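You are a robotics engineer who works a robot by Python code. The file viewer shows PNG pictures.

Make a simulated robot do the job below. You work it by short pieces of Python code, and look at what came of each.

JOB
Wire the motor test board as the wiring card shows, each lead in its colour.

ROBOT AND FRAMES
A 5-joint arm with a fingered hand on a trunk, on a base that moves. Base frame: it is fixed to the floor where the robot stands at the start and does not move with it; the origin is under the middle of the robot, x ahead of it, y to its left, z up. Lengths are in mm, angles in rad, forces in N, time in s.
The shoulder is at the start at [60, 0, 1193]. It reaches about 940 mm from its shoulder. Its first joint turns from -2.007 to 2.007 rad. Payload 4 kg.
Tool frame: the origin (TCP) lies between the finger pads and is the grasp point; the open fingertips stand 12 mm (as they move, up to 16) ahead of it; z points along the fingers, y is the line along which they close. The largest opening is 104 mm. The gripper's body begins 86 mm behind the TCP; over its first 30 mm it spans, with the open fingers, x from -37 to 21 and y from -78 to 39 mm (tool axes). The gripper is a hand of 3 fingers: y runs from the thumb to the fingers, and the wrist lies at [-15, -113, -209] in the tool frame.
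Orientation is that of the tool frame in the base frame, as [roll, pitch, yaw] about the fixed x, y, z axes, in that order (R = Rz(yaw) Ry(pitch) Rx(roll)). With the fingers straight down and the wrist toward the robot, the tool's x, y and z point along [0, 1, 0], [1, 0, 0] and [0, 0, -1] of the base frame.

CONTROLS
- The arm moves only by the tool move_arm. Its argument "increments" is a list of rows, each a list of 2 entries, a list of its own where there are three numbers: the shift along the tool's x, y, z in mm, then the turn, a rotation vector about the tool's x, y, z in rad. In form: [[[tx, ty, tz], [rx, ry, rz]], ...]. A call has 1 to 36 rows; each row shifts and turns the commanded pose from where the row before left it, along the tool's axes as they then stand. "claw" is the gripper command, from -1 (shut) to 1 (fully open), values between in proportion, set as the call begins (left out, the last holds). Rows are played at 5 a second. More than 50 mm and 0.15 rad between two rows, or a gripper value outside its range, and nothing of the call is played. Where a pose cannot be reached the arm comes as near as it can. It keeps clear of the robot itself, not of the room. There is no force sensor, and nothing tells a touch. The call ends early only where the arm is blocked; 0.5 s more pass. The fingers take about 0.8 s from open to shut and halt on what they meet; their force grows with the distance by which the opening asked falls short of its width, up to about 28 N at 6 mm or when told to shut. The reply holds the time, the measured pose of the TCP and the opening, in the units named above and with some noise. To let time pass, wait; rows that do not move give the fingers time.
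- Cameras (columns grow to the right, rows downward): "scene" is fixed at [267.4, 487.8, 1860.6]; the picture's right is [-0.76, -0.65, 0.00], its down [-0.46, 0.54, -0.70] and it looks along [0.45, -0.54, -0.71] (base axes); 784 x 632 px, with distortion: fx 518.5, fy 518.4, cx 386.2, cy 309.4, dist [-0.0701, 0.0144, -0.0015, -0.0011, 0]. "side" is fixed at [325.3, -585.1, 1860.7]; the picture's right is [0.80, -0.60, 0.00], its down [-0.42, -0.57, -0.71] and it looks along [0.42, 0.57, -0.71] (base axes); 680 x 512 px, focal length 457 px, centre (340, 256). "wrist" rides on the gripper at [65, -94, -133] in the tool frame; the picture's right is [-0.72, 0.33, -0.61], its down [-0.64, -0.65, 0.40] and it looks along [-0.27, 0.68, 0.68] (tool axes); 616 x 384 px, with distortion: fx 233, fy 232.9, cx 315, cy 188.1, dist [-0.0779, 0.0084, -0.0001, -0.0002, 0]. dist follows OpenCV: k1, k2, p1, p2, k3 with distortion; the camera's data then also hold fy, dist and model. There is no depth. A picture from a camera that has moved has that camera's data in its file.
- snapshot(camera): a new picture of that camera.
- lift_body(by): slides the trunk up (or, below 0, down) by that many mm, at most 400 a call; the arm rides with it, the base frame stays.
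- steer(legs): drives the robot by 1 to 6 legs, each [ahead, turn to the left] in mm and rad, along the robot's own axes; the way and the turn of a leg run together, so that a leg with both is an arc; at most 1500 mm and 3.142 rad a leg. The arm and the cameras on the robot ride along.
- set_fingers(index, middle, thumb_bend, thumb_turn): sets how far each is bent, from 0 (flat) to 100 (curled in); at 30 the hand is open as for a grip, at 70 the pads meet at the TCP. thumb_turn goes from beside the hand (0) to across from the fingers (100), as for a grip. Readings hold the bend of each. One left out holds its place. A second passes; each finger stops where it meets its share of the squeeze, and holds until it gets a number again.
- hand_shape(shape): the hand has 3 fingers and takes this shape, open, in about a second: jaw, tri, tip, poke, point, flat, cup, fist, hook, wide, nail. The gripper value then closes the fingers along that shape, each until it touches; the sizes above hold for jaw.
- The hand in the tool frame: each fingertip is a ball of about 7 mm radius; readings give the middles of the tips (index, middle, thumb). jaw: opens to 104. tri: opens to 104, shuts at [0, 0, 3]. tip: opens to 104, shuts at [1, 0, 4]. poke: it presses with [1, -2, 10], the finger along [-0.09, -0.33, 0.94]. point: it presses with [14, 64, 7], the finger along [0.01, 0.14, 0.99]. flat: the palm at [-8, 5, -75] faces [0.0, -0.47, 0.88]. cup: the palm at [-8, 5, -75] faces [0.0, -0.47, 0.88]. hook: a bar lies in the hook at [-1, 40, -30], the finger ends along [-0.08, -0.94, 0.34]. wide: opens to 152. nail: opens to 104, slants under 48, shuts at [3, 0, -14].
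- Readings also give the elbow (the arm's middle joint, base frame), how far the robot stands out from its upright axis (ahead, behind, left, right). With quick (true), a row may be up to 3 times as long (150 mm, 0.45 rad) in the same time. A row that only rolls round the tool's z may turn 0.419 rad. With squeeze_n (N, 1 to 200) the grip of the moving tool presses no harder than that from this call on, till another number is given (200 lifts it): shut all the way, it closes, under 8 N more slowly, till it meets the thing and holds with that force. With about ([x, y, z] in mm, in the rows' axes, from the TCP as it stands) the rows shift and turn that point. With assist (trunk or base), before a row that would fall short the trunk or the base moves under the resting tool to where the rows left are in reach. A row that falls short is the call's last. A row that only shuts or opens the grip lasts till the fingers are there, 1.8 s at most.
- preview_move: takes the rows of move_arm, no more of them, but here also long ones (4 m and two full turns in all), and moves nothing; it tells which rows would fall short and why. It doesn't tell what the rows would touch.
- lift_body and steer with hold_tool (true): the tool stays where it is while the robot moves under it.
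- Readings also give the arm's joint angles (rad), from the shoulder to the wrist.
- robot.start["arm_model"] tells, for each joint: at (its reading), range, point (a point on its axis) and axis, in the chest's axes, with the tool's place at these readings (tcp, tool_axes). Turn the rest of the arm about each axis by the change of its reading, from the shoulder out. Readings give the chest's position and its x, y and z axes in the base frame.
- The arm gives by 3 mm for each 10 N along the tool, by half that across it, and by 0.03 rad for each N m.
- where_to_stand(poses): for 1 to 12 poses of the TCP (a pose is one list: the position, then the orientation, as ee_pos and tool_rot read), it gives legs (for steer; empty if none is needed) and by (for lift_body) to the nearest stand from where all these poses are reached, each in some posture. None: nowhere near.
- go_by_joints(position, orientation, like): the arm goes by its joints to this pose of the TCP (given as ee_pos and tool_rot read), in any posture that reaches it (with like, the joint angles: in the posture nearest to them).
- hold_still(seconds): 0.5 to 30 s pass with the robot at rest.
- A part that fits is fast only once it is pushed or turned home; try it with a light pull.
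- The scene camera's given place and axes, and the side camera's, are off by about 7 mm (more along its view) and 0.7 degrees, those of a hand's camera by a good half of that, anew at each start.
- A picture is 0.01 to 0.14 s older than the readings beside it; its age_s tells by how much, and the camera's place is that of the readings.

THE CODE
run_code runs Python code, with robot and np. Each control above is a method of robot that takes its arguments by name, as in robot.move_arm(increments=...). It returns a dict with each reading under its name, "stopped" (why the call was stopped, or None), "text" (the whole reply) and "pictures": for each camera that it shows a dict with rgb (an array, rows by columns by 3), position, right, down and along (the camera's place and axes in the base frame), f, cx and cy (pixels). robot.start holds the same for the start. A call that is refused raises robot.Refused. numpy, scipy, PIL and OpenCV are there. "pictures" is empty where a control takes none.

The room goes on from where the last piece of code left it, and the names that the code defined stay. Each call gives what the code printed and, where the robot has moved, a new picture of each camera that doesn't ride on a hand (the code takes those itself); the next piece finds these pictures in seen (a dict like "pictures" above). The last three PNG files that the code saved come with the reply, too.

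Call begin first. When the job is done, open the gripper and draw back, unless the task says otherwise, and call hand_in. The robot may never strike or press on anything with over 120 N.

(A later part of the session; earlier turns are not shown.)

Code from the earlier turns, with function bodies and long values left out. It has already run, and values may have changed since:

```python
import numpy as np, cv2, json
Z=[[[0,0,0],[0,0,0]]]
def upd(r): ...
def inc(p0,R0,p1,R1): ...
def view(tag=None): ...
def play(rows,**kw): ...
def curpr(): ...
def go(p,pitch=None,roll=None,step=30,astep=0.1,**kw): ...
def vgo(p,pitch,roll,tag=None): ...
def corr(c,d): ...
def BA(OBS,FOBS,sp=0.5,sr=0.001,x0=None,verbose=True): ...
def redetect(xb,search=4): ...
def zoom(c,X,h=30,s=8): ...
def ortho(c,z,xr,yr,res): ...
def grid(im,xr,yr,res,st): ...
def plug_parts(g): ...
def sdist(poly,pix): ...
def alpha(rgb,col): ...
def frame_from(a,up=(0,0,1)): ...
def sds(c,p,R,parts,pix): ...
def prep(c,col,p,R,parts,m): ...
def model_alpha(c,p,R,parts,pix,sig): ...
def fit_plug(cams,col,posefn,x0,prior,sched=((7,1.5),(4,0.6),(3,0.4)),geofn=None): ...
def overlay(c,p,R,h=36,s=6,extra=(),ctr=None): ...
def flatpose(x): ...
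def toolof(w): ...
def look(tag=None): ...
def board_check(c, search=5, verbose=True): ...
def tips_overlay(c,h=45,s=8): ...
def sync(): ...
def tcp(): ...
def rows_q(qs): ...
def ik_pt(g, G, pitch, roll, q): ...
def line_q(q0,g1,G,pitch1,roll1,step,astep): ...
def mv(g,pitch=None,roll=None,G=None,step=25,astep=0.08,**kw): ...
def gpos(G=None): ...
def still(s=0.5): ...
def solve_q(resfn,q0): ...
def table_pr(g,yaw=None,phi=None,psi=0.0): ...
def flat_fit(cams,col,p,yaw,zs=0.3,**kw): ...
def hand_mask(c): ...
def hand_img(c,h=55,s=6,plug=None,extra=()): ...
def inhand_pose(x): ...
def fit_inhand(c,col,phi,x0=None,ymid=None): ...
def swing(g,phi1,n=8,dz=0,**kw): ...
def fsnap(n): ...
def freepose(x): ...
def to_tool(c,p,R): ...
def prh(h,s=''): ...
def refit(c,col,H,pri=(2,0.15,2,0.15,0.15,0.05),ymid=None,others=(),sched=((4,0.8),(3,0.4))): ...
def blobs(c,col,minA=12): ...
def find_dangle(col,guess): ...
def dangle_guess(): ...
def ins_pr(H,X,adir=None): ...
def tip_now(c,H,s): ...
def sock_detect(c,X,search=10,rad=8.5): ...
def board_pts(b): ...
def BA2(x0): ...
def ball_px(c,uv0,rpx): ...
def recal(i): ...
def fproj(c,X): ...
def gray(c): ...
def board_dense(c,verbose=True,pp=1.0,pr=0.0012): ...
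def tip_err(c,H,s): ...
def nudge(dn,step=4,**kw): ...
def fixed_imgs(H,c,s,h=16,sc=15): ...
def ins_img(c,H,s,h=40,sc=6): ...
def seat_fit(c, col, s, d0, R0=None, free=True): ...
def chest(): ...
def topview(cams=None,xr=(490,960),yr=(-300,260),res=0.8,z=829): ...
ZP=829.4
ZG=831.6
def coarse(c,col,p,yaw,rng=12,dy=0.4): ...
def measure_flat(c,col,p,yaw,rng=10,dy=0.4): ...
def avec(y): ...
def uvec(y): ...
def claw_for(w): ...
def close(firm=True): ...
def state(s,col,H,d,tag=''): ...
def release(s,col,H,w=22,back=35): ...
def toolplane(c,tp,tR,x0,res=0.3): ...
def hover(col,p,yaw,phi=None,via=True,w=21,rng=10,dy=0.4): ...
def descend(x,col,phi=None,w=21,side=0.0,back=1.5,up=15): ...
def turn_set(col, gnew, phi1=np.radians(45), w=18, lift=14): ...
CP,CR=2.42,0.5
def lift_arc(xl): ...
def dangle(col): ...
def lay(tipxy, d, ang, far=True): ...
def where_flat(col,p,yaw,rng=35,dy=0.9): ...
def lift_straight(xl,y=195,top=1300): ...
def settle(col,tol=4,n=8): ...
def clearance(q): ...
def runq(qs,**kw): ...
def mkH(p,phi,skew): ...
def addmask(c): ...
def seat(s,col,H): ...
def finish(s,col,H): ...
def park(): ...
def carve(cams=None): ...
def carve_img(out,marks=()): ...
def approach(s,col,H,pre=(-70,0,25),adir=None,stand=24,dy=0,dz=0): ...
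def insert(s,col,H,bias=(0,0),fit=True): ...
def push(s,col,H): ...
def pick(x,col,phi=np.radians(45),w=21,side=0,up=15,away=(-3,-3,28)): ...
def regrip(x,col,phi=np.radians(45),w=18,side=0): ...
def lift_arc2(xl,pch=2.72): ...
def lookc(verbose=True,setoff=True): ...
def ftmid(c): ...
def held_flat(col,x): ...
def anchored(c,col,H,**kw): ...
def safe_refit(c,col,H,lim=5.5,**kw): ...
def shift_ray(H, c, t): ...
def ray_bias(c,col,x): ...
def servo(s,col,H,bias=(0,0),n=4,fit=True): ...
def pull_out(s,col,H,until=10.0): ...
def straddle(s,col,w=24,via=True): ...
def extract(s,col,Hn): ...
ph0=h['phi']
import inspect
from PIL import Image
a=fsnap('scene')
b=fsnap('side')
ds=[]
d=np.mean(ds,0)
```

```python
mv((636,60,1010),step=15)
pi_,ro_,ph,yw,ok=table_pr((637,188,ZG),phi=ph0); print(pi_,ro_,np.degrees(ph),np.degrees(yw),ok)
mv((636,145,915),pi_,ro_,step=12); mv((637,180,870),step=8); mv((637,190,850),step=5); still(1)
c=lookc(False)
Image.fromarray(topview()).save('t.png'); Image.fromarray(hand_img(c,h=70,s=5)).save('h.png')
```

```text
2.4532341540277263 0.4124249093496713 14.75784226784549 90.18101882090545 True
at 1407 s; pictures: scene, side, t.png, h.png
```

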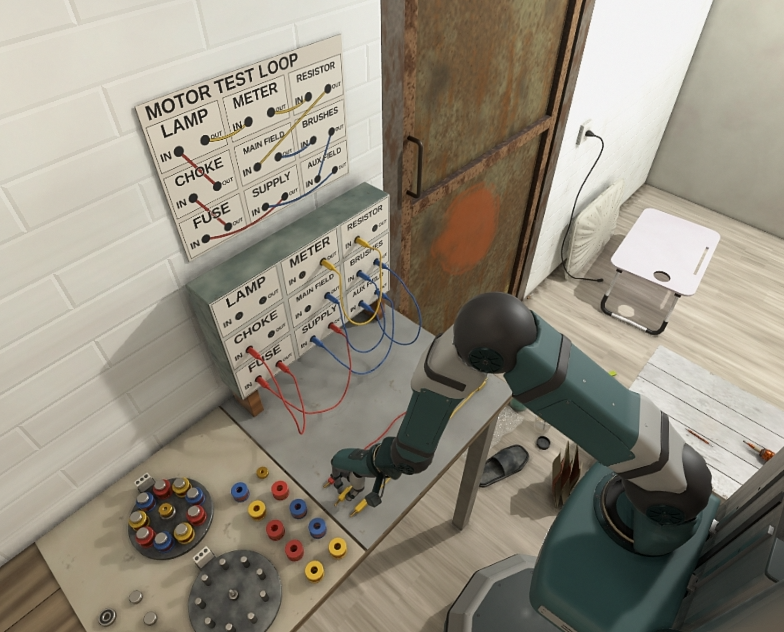

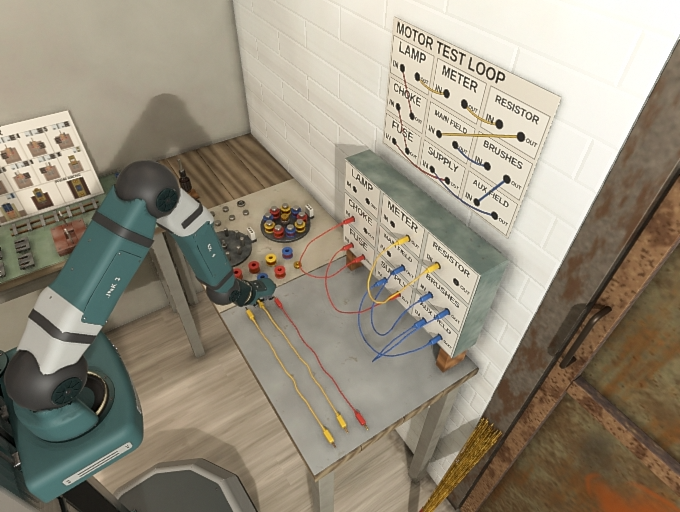

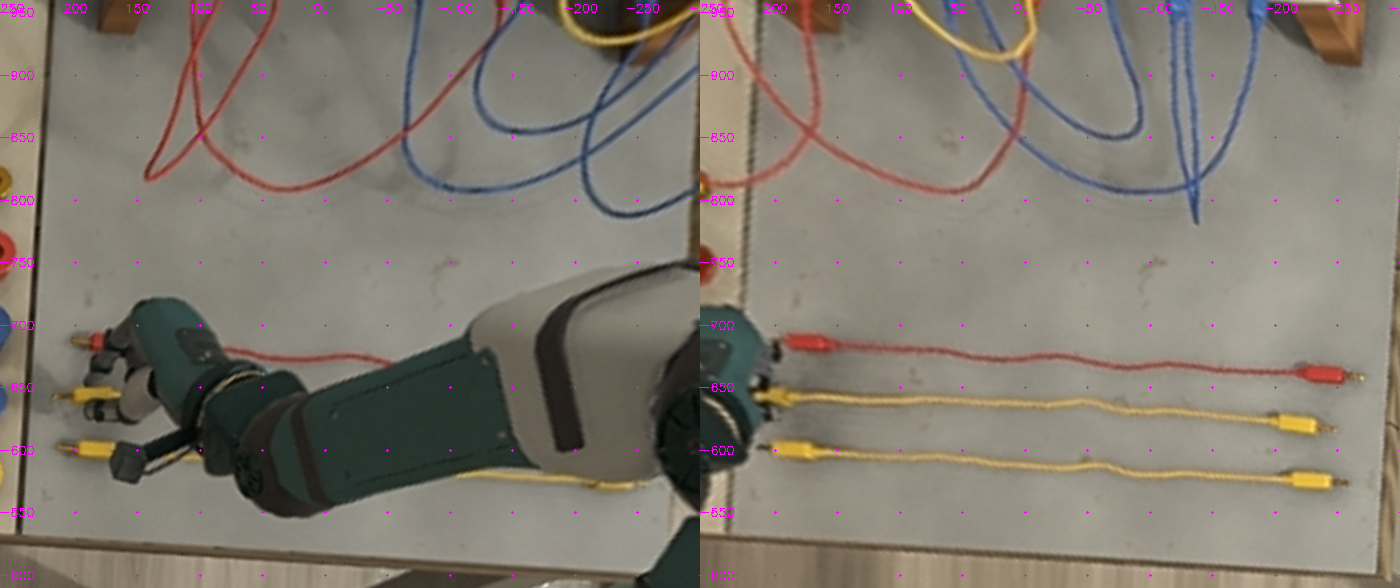

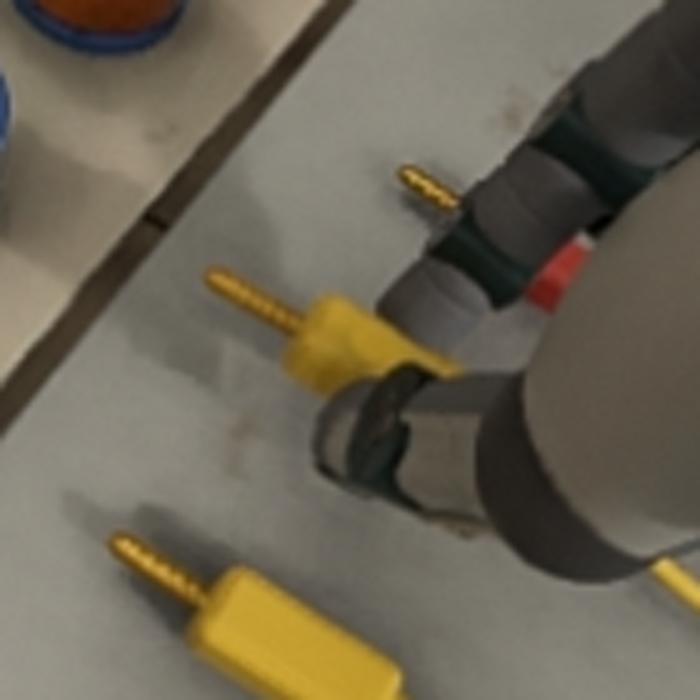

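```python
mv((637,190,ZG+4),step=4); mv((637,190,ZG+0.5),step=2)
upd(robot.move_arm(increments=Z*3,claw=claw_for(20))); still(1)
mv(gpos()+[0,-3,45],step=8); still()
c=lookc(False); xL4=measure_flat(c,'y',np.array([637,192,ZP]),np.radians(90),10,0.4)
x,c=hover('r',(685.5,173),np.radians(87),via=False)
Image.fromarray(topview()).save('t.png'); Image.fromarray(c['rgb']).resize((1232,768)).save('h.png')
```

```text
flat plug [637.003 193.368] yaw 94.2 score 1.13 err 0.128
flat plug [685.813 173.564] yaw 86.4 score 1.38 err 0.064
fix True aligned phi 15.3 True hand yaw at 45: 61.4
at 1416 s; pictures: scene, side, t.png, h.png
```

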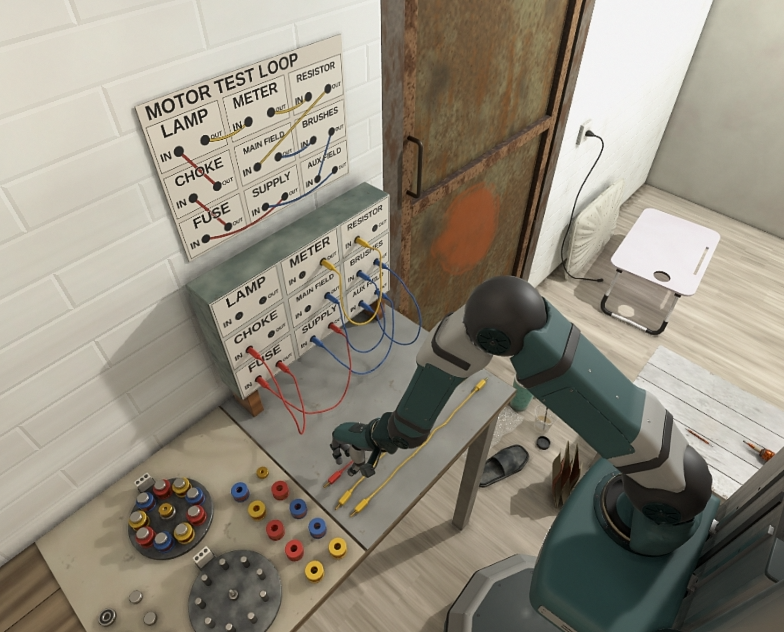

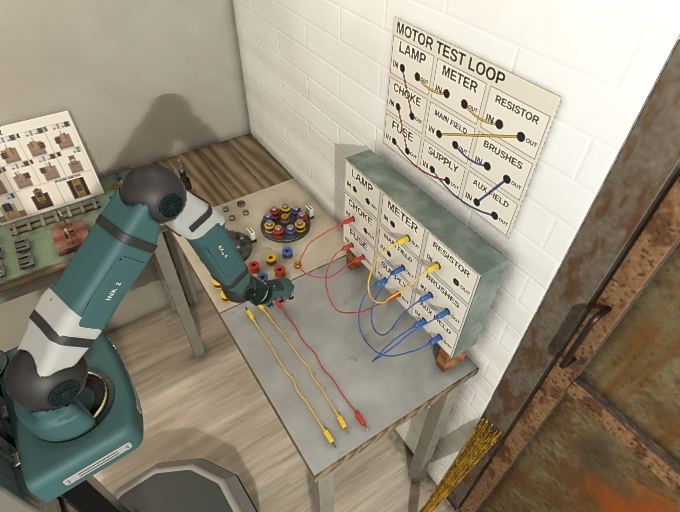

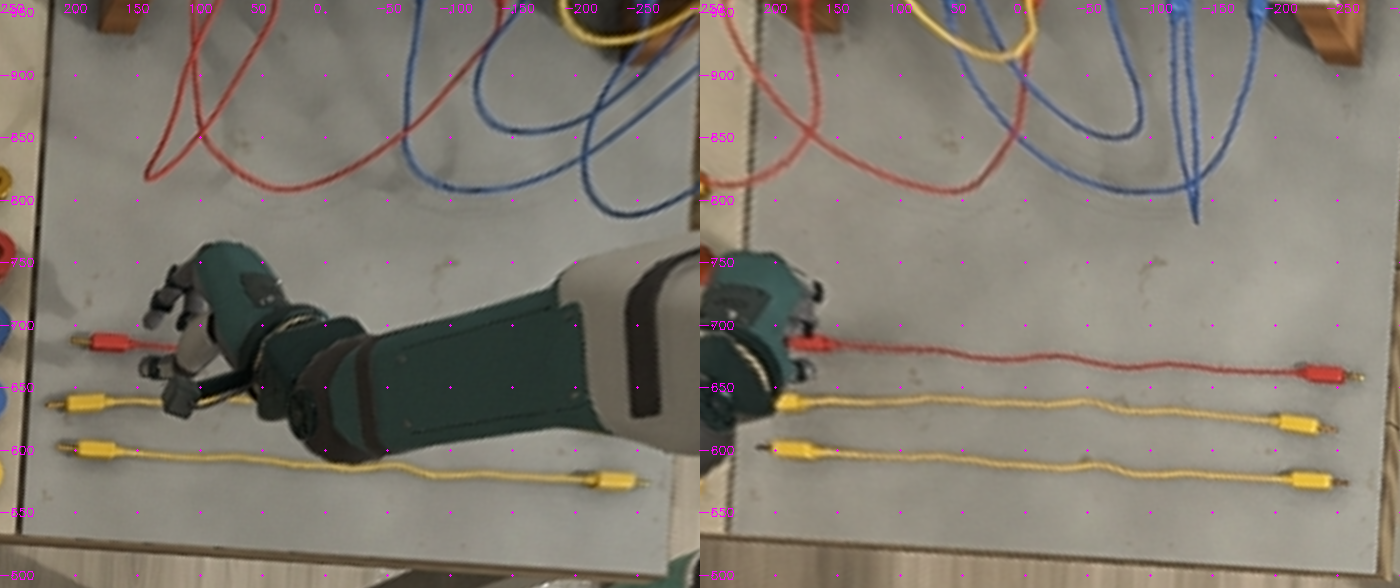

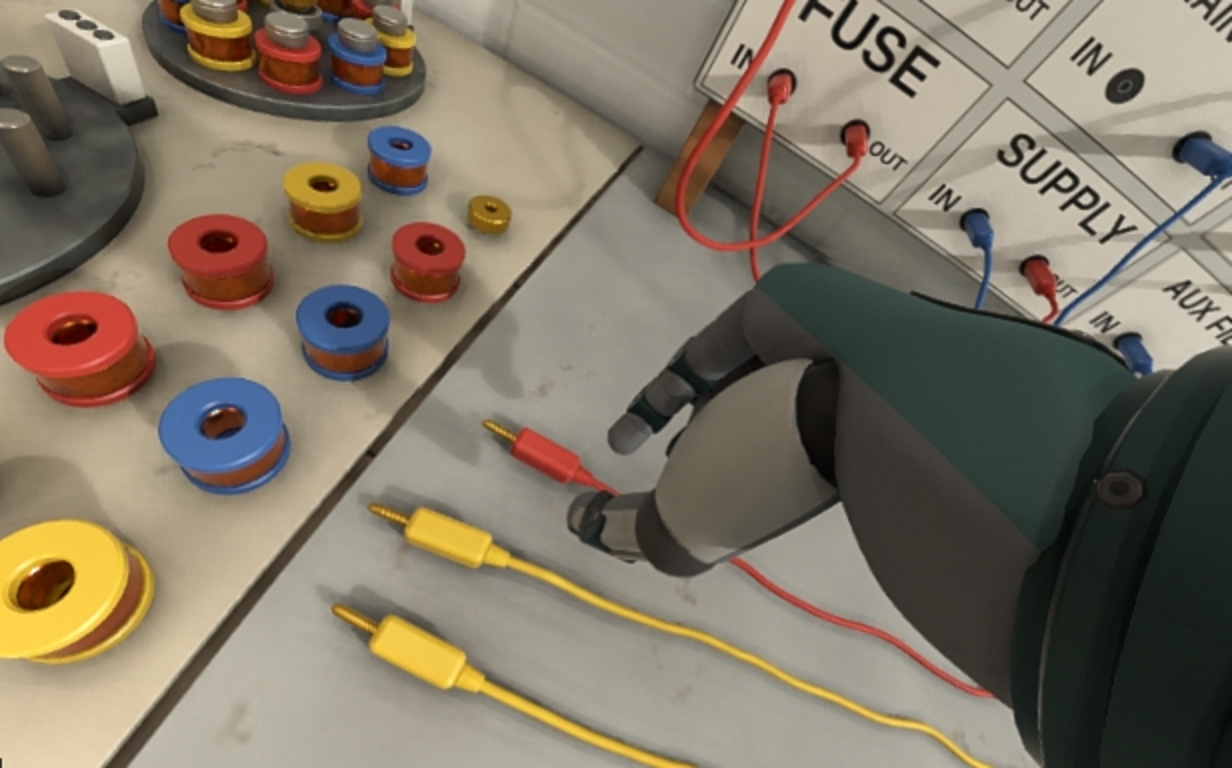

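```python
c1,h,x=descend(x,'r'); close(); 
x2,c2=turn_set('r',(x[0]+12,x[1]-4))
Image.fromarray(np.hstack([hand_img(c1,h=40,s=6,plug=h['world']),hand_img(c2,h=40,s=6,plug=flatpose(x2))])).save('h.png')
```

```text
down: G [684.8 173.5 833. ] target [685.7 172.1 831.6] fix True tips [-0.5 17.4  4. ] [  0.4 -17.7   4.3] moved 1.8
  plug in tool (err 0.07) centre [-0.397  0.806  6.957] phi 15.3 skew -0.6 tip [29.509  0.489 15.114]
closed: width 8.4 tips [ 1.  10.   4.1] [  4.1 -11.    2.6]
flat plug [699.612 173.646] yaw 70.9 score 1.28 err 0.069
hand yaw 60.8
at 1432 s; pictures: scene, side, h.png
```

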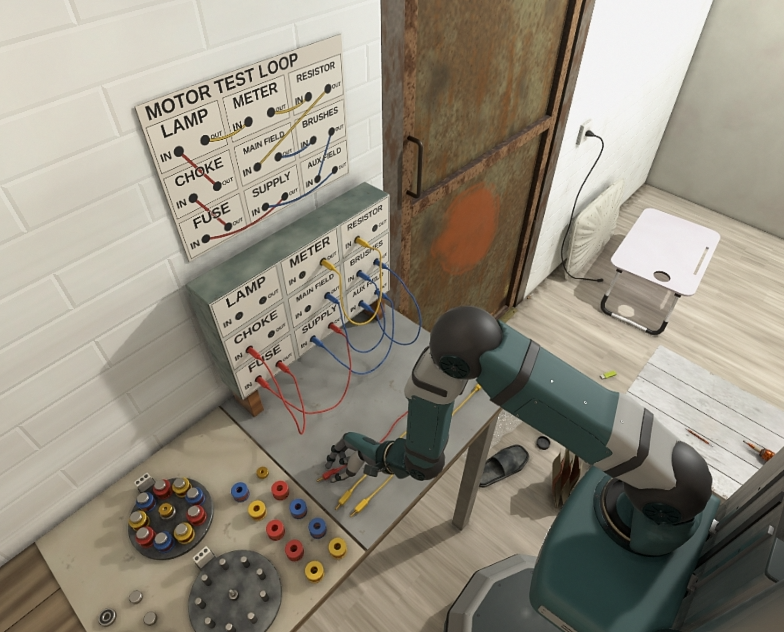

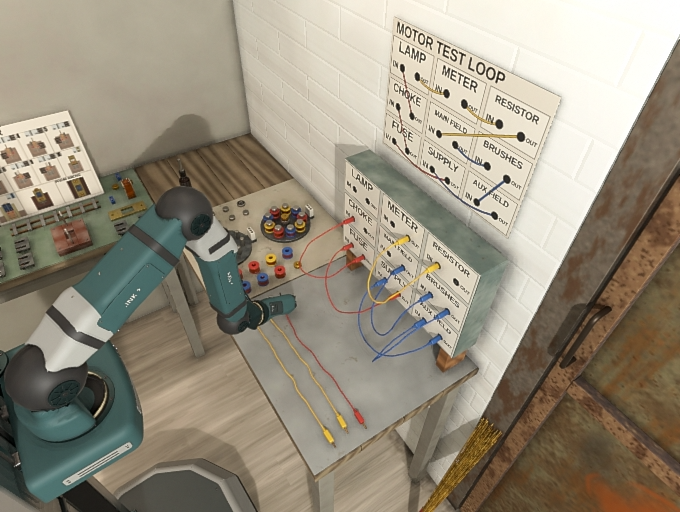

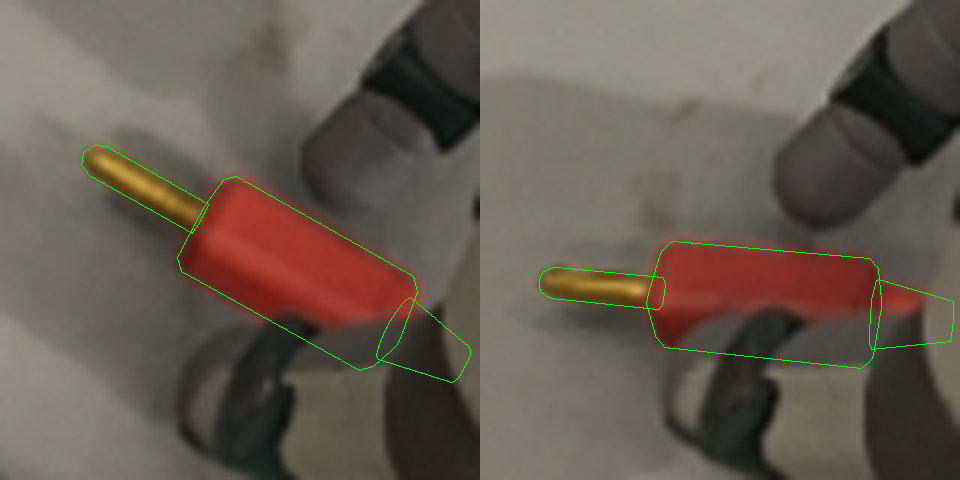

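```python
H,img=regrip(x2,'r'); Image.fromarray(img).save('h.png')
```

```text
down: G [698.1 171.6 832.8] target [699.1 172.2 831.6] fix True tips [-0.2 16.5  3.1] [  1.  -16.5   2.7] moved 0.9
  plug in tool (err 0.08) centre [-0.433  0.039  7.42 ] phi 44.7 skew -10.3 tip [21.234 -5.514 28.884]
closed: width 10.4 tips [ 1.9 11.3  3.8] [  1.7 -10.1   2.5]
held, flat fit (err 0.10) centre [-0.365  2.344  8.685] phi 44.7 skew -7.3 tip [21.51  -1.581 30.298]
lifted 0.075 centre [-0.684  2.338  8.975] phi 42.0 skew -6.8 tip [22.177 -1.355 29.584]
at 1438 s; pictures: scene, side, h.png
```

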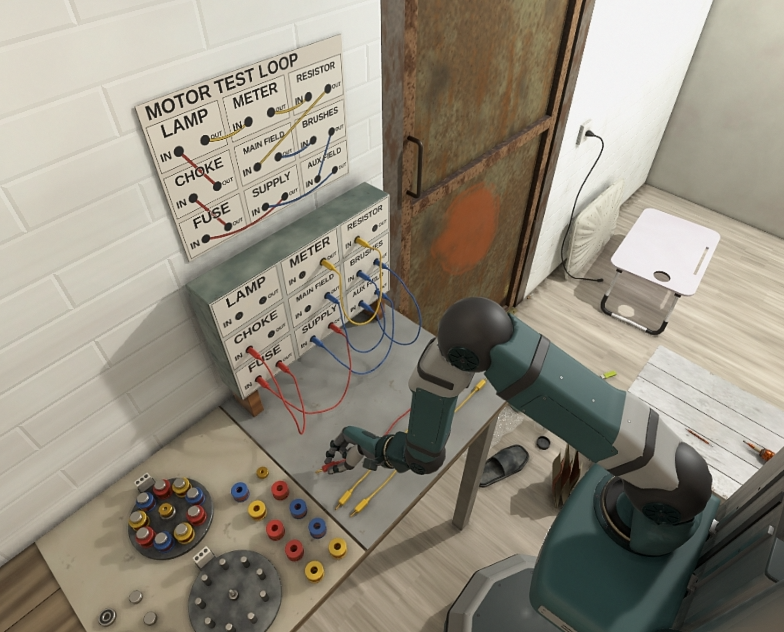

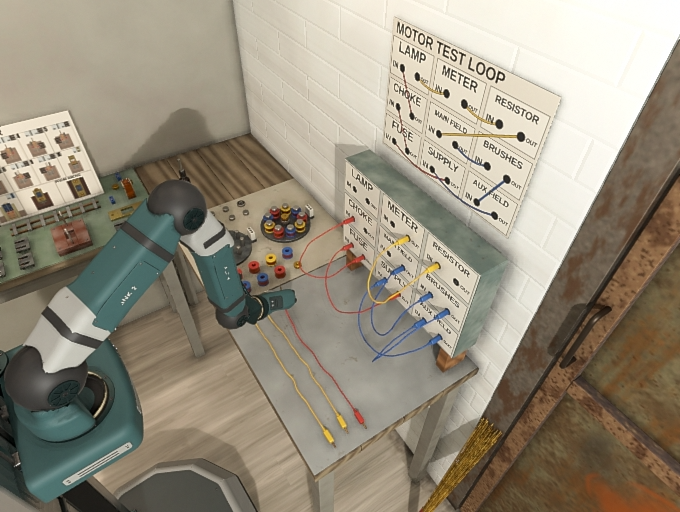

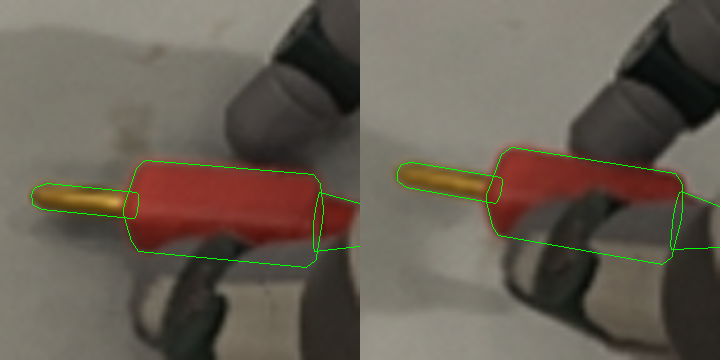

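```python
print(curpr())
lift_arc2(671,CP)
Image.fromarray(topview()).save('t.png')
print(gpos())
```

```text
(np.float64(2.1759999999999997), np.float64(1.023))
[ 696. -165. 1300.]
at 1454 s; pictures: scene, side, t.png
```

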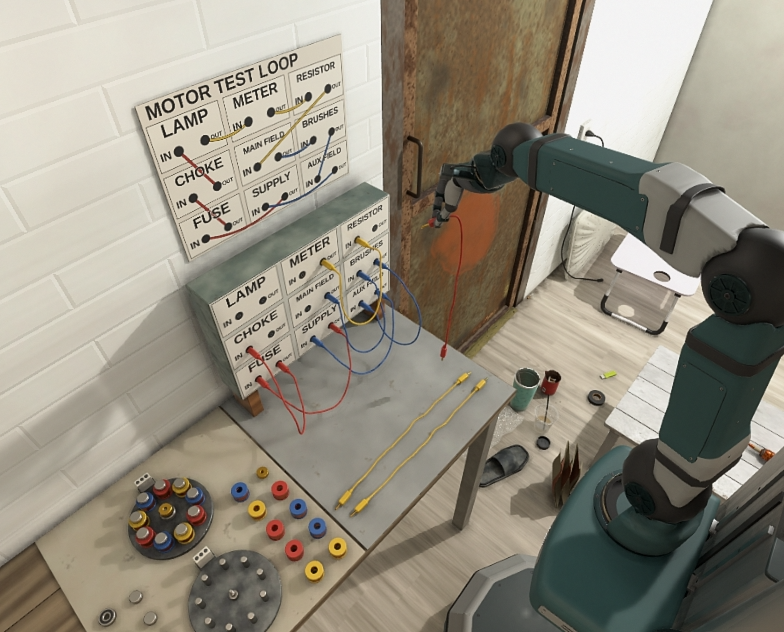

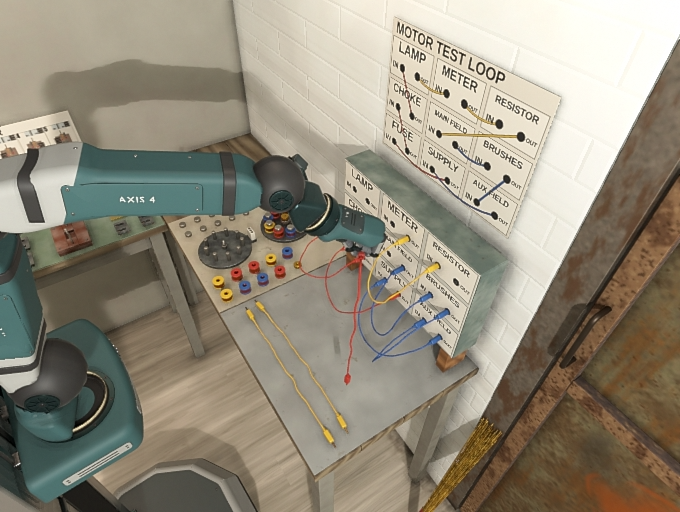

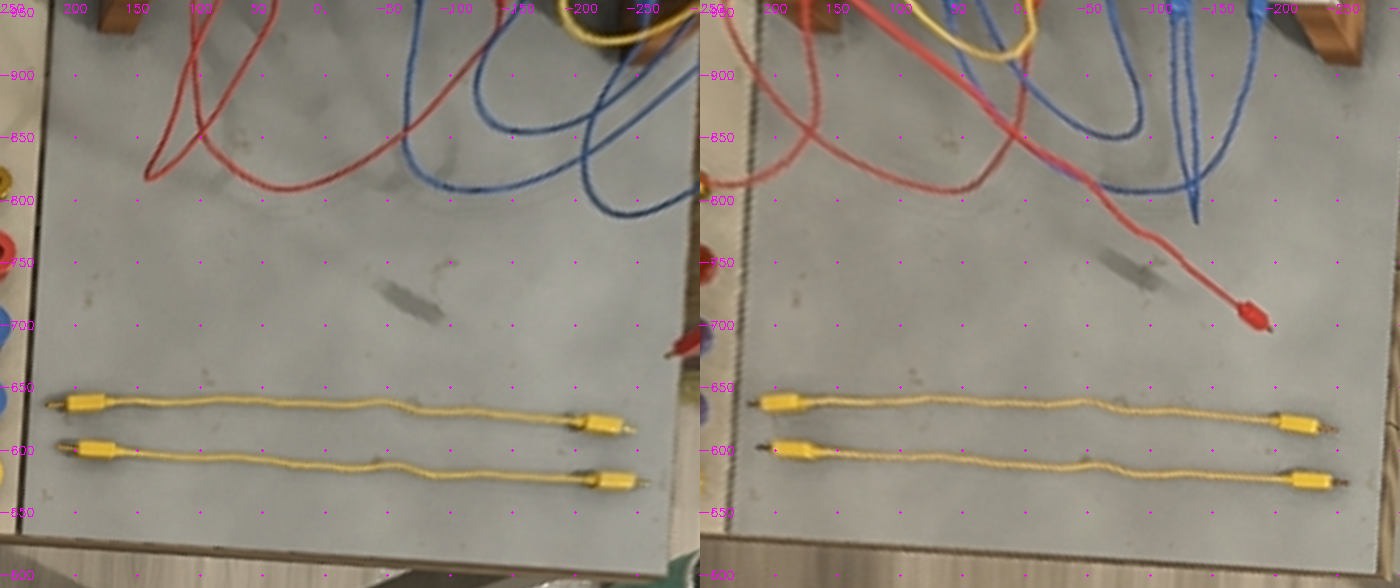

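```python
mv((710,240,1300),step=12); mv((745,258,1300),step=5)
d=settle('r')
```

```text
dangling [747.8 204.2 927.5] spread 2.0 waits 1 offset [   2.8  -53.8 -372.5]
at 1477 s; pictures: scene, side
```

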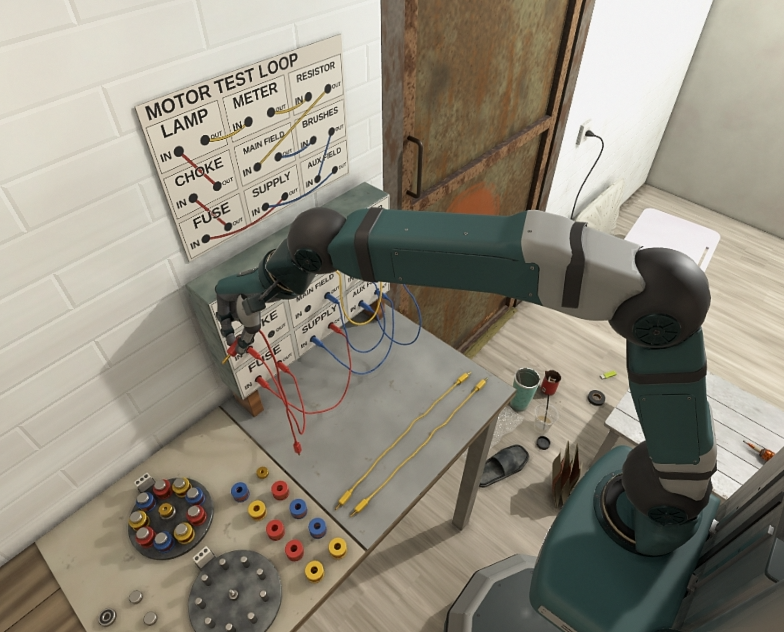

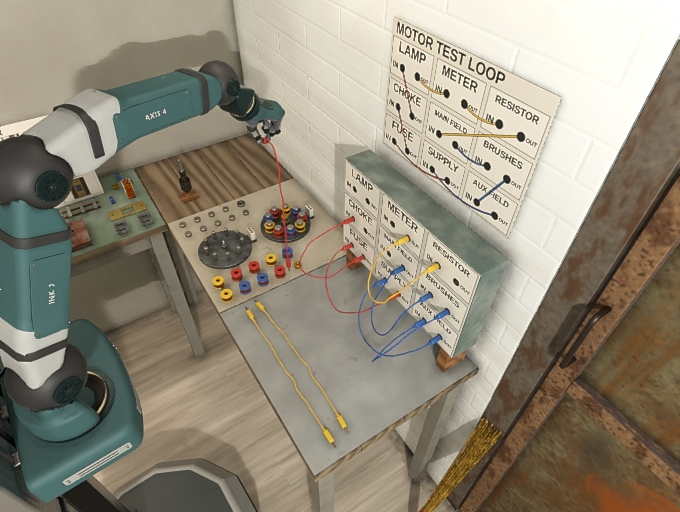

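```python
lay((747,207),d,np.radians(-124))
print(gpos())
xB=where_flat('r',np.array([730,183,ZP]),np.radians(56))
Image.fromarray(topview()).save('t.png')
```

```text
[ 660.297  136.429 1106.395]
scene [722. 185.] yaw 49 score 1.18
side [721. 185.] yaw 46 score 0.94
at 1490 s; pictures: scene, side, t.png
```

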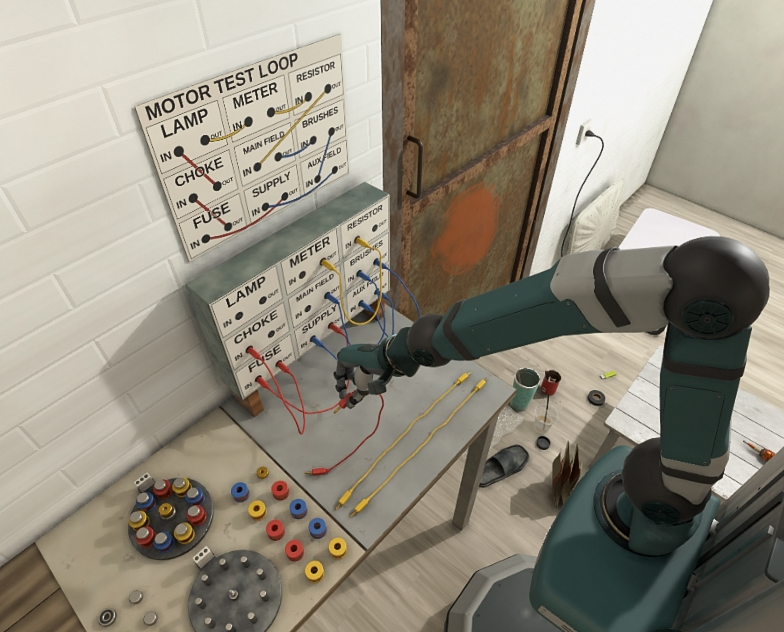

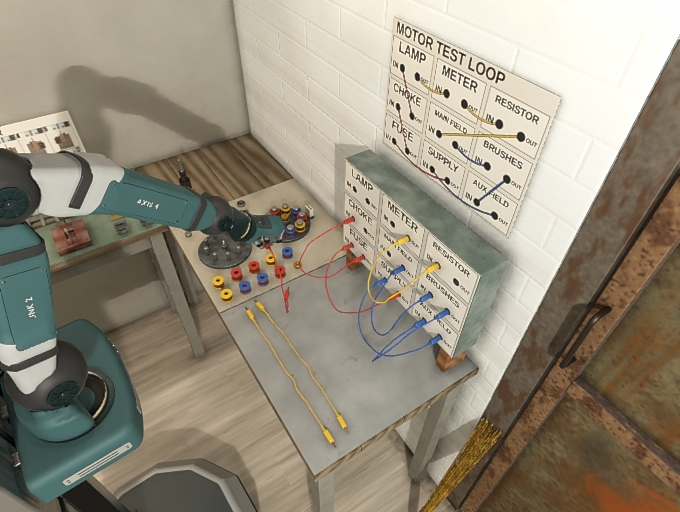

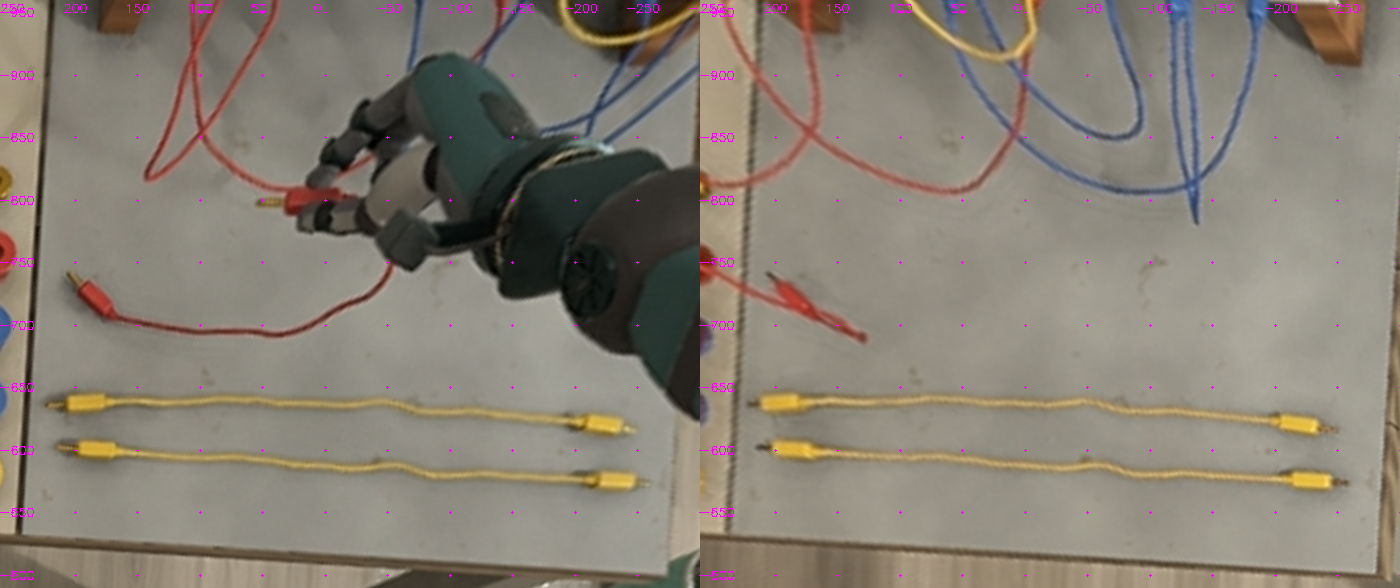

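```python
c,H=approach('CHOKE_OUT','r',H,pre=(-75,0,45))
Image.fromarray(c['rgb']).resize((1232,768)).save('h.png')
```

```text
anchor: by width -2.5, by height 0.2
refit 0.097 centre [0.726 1.753 8.283] phi 39.9 skew -1.3 tip [24.507  1.058 28.158]
(array([-25.08 ,  -3.23 ,  -0.766]), array([-5.166, -3.189])) True
at 1502 s; pictures: scene, side, f.png, h.png
```

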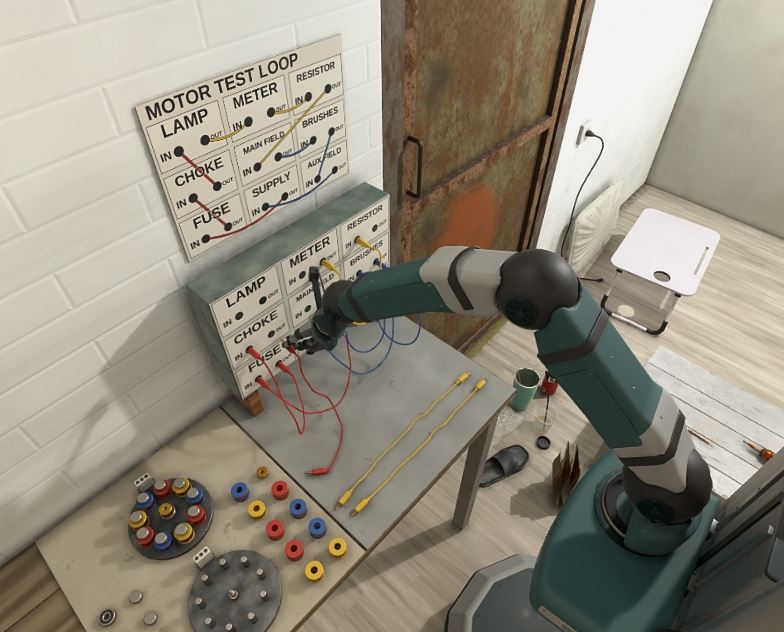

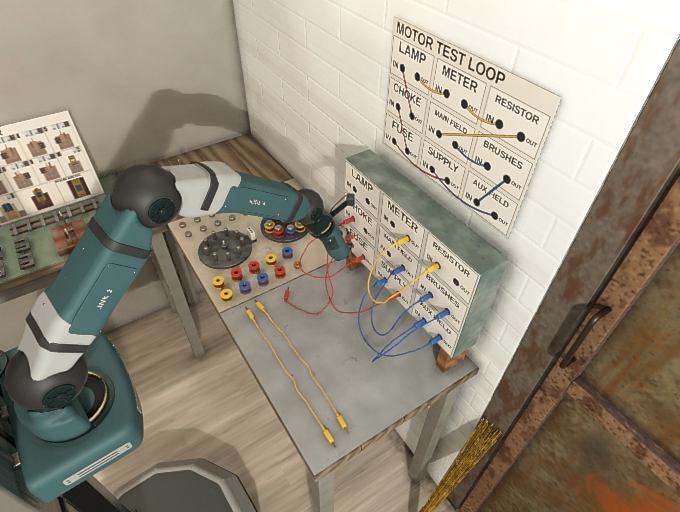

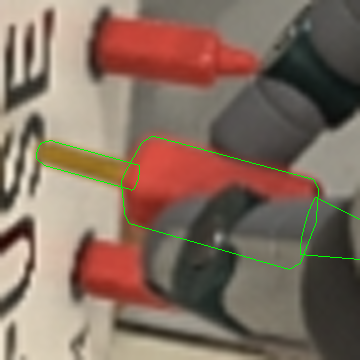

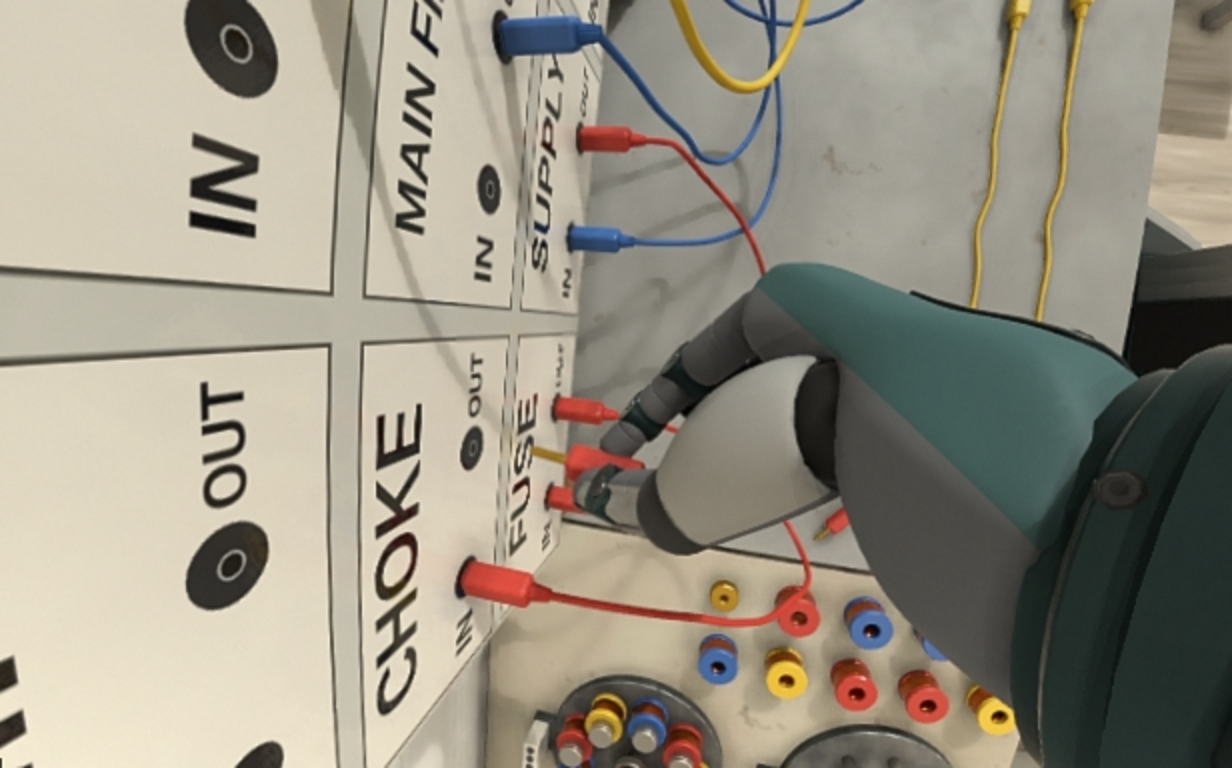

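```python
res,H=insert('CHOKE_OUT','r',H)
```

```text
close fit 0.082 centre [0.465 1.76  8.249] phi 39.6 skew -1.2 tip [24.337  1.092 28.014]
  change [-0.2 -0.  -0. ] px [0.3 0. ]
servo [-8.1 -0.  -0.4] [-0.  -0.1] True
servo [-5.  -0.7 -0.5] [-0.  -0.2] True
servo [-4.2  0.2  0.3] [-0.  -0.1] True
enter hand [ 4.4 -0.4  0.3] cmd [4.  0.2 0.4] w 9.1 seat: depth 4.0 side -0.1 yaw 0.5 pitch -0.1 err 0.094
push hand [ 6.9 -0.6  0.6] cmd [8.  0.1 0.1] w 7.4 seat: depth 5.6 side -0.3 yaw 0.8 pitch -0.0 err 0.097
push hand [11.1 -0.1  0.1] cmd [12.5  0.1 -0.2] w 7.4 seat: depth 9.6 side -0.3 yaw 0.0 pitch -0.1 err 0.086
push hand [13.9  0.1 -0.2] cmd [17.   0.1 -0.5] w 7.8 seat: depth 11.7 side -0.2 yaw -0.2 pitch -0.0 err 0.081
push hand [17.8  0.1 -0.6] cmd [20.9  0.  -0.8] w 7.9 seat: depth 16.6 side -0.2 yaw 0.1 pitch -0.1 err 0.123
home
at hand [17.8  0.1 -0.6] cmd [20.9  0.  -0.8] w 7.9 seat: depth 16.6 side -0.2 yaw 0.1 pitch -0.1 err 0.126
press hand [18.7 -0.  -0.7] cmd [22.9  0.  -0.9] w 7.9 seat: depth 17.6 side -0.2 yaw 0.4 pitch -0.0 err 0.117
press hand [19.2 -0.5 -0.6] cmd [24.9  0.  -1. ] w 7.9 seat: depth 17.7 side -0.4 yaw 0.0 pitch -0.0 err 0.115
pull hand [16.4 -0.1 -1.3] cmd [15.7  0.1 -1. ] w 9.5 seat: depth 18.0 side -0.1 yaw -0.1 pitch -0.1 err 0.107
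press hand [19.3 -0.6 -1.1] cmd [23.9  0.  -1. ] w 8.4 seat: depth 17.7 side -0.3 yaw -0.5 pitch -0.0 err 0.113
seat: depth 16.8 side -0.3 yaw -0.6 pitch -0.0 err 0.105
seat: depth 17.4 side -0.2 yaw -0.2 pitch 0.2 err 0.082
RESULT CHOKE_OUT done
at 1528 s; pictures: scene, side, a.png
```

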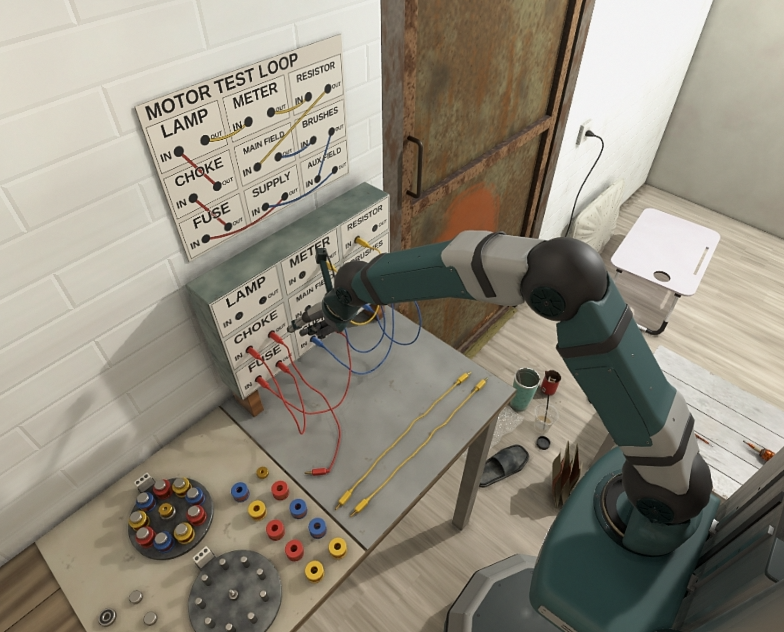

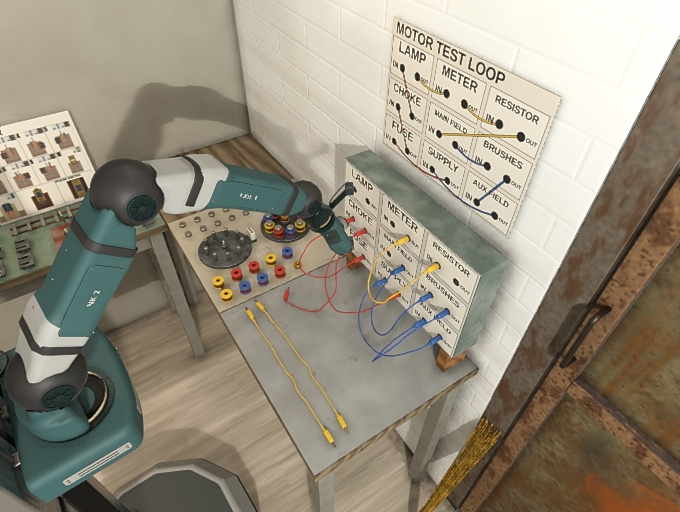

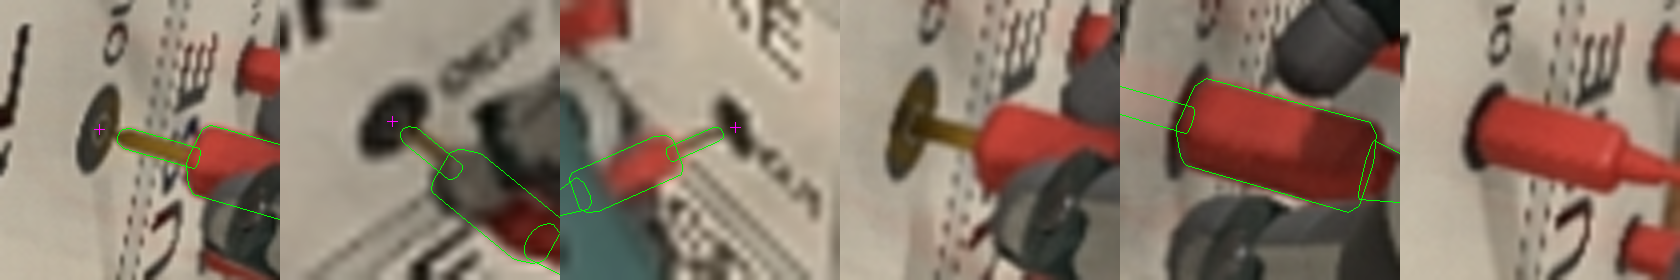

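```python
mv(gpos()+[-50,0,60]); mv((700,165,1010),2.2,1.05)
xB=where_flat('r',xB[:3],xB[3],rng=15,dy=0.4) if False else xB
x,c=hover('r',xB,xB[3],phi=np.radians(45),via=False)
Image.fromarray(c['rgb']).resize((1232,768)).save('h.png'); Image.fromarray(topview()).save('t.png')
```

```text
flat plug [720.564 183.927] yaw 45.2 score 1.30 err 0.053
fix True aligned phi 88.2 False hand yaw at 45: 61.6
at 1537 s; pictures: scene, side, h.png, t.png
```

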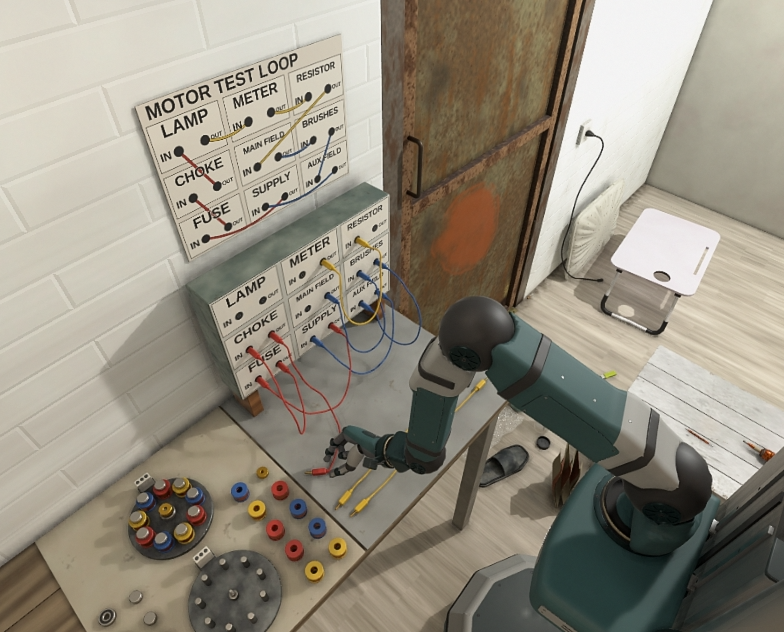

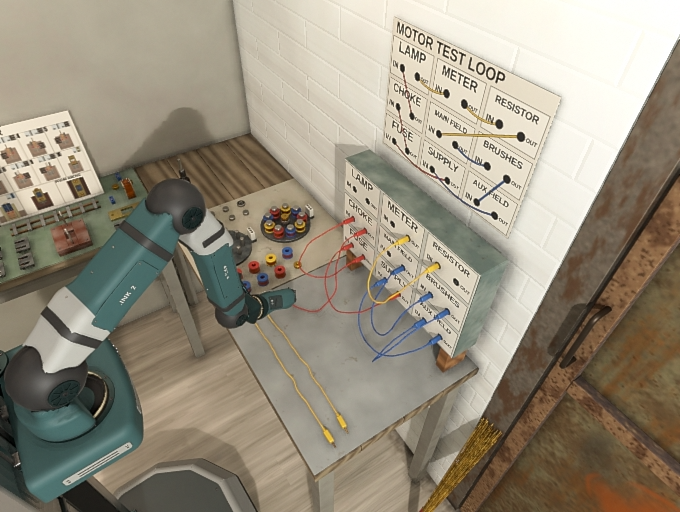

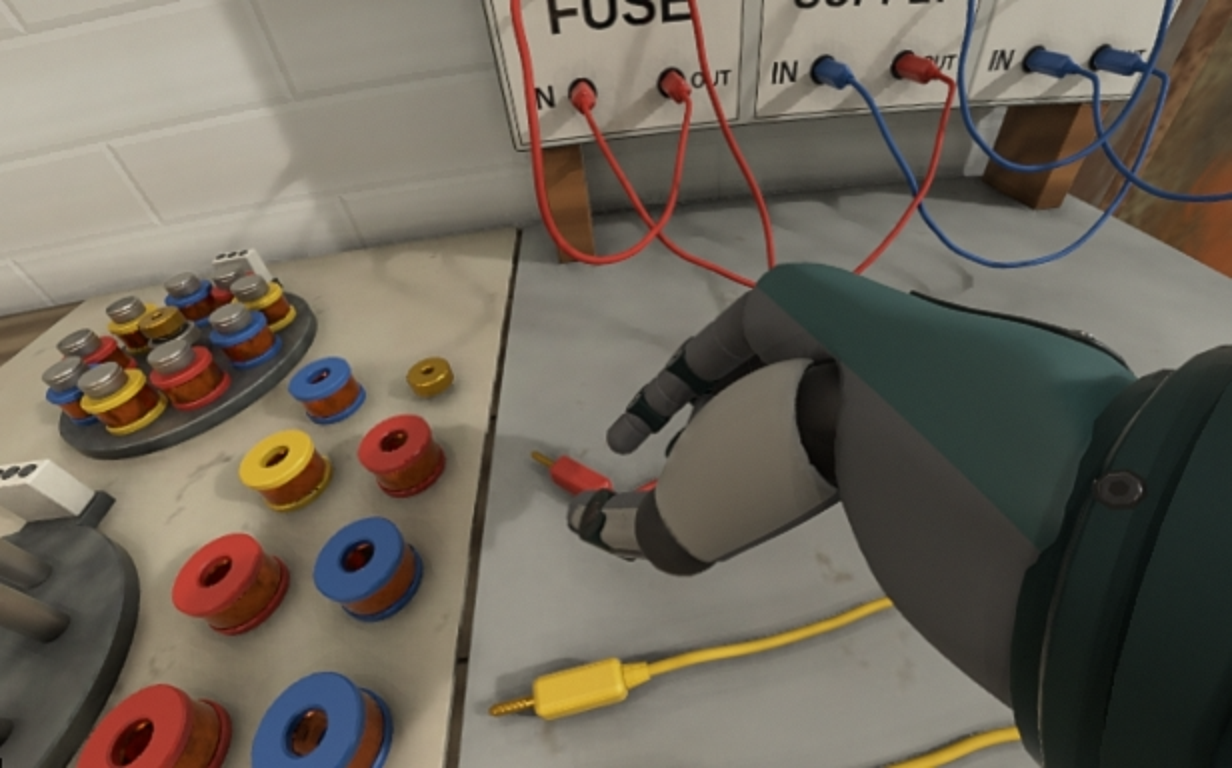

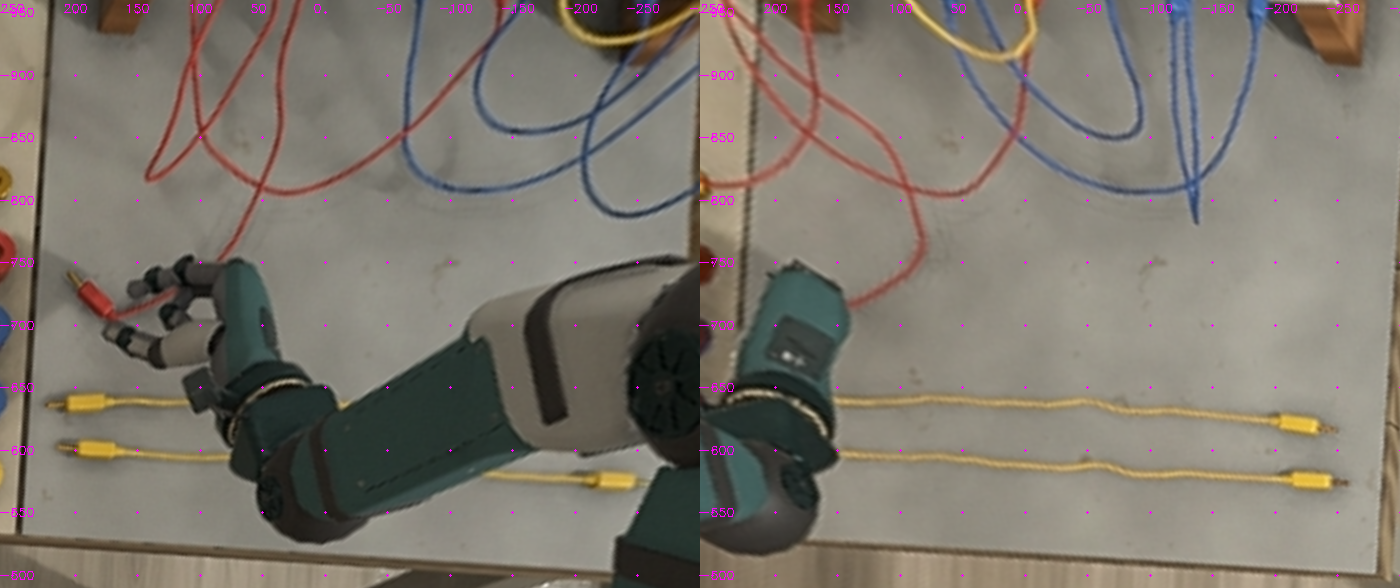

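```python
H,img=pick(x,'r',w=22); Image.fromarray(img).save('h.png')
```

```text
down: G [719.8 181.9 834.4] target [719.5 182.9 831.6] fix True tips [ 1.2 12.5  2.4] [  1.7 -14.2   1.5] moved 4.9
  plug in tool (err 0.11) centre [-0.67   3.603  9.514] phi 44.7 skew 5.3 tip [21.278  6.464 31.219]
closed: width 14.3 tips [ 1.6 11.1  3.5] [  1.3 -11.3   1.7]
held, flat fit (err 0.09) centre [-0.393  2.835  9.898] phi 44.7 skew -0.3 tip [21.623  2.674 31.722]
lifted 0.077 centre [-1.001  2.836 10.327] phi 44.4 skew -0.0 tip [21.139  2.815 32.026]
at 1546 s; pictures: scene, side, h.png
```

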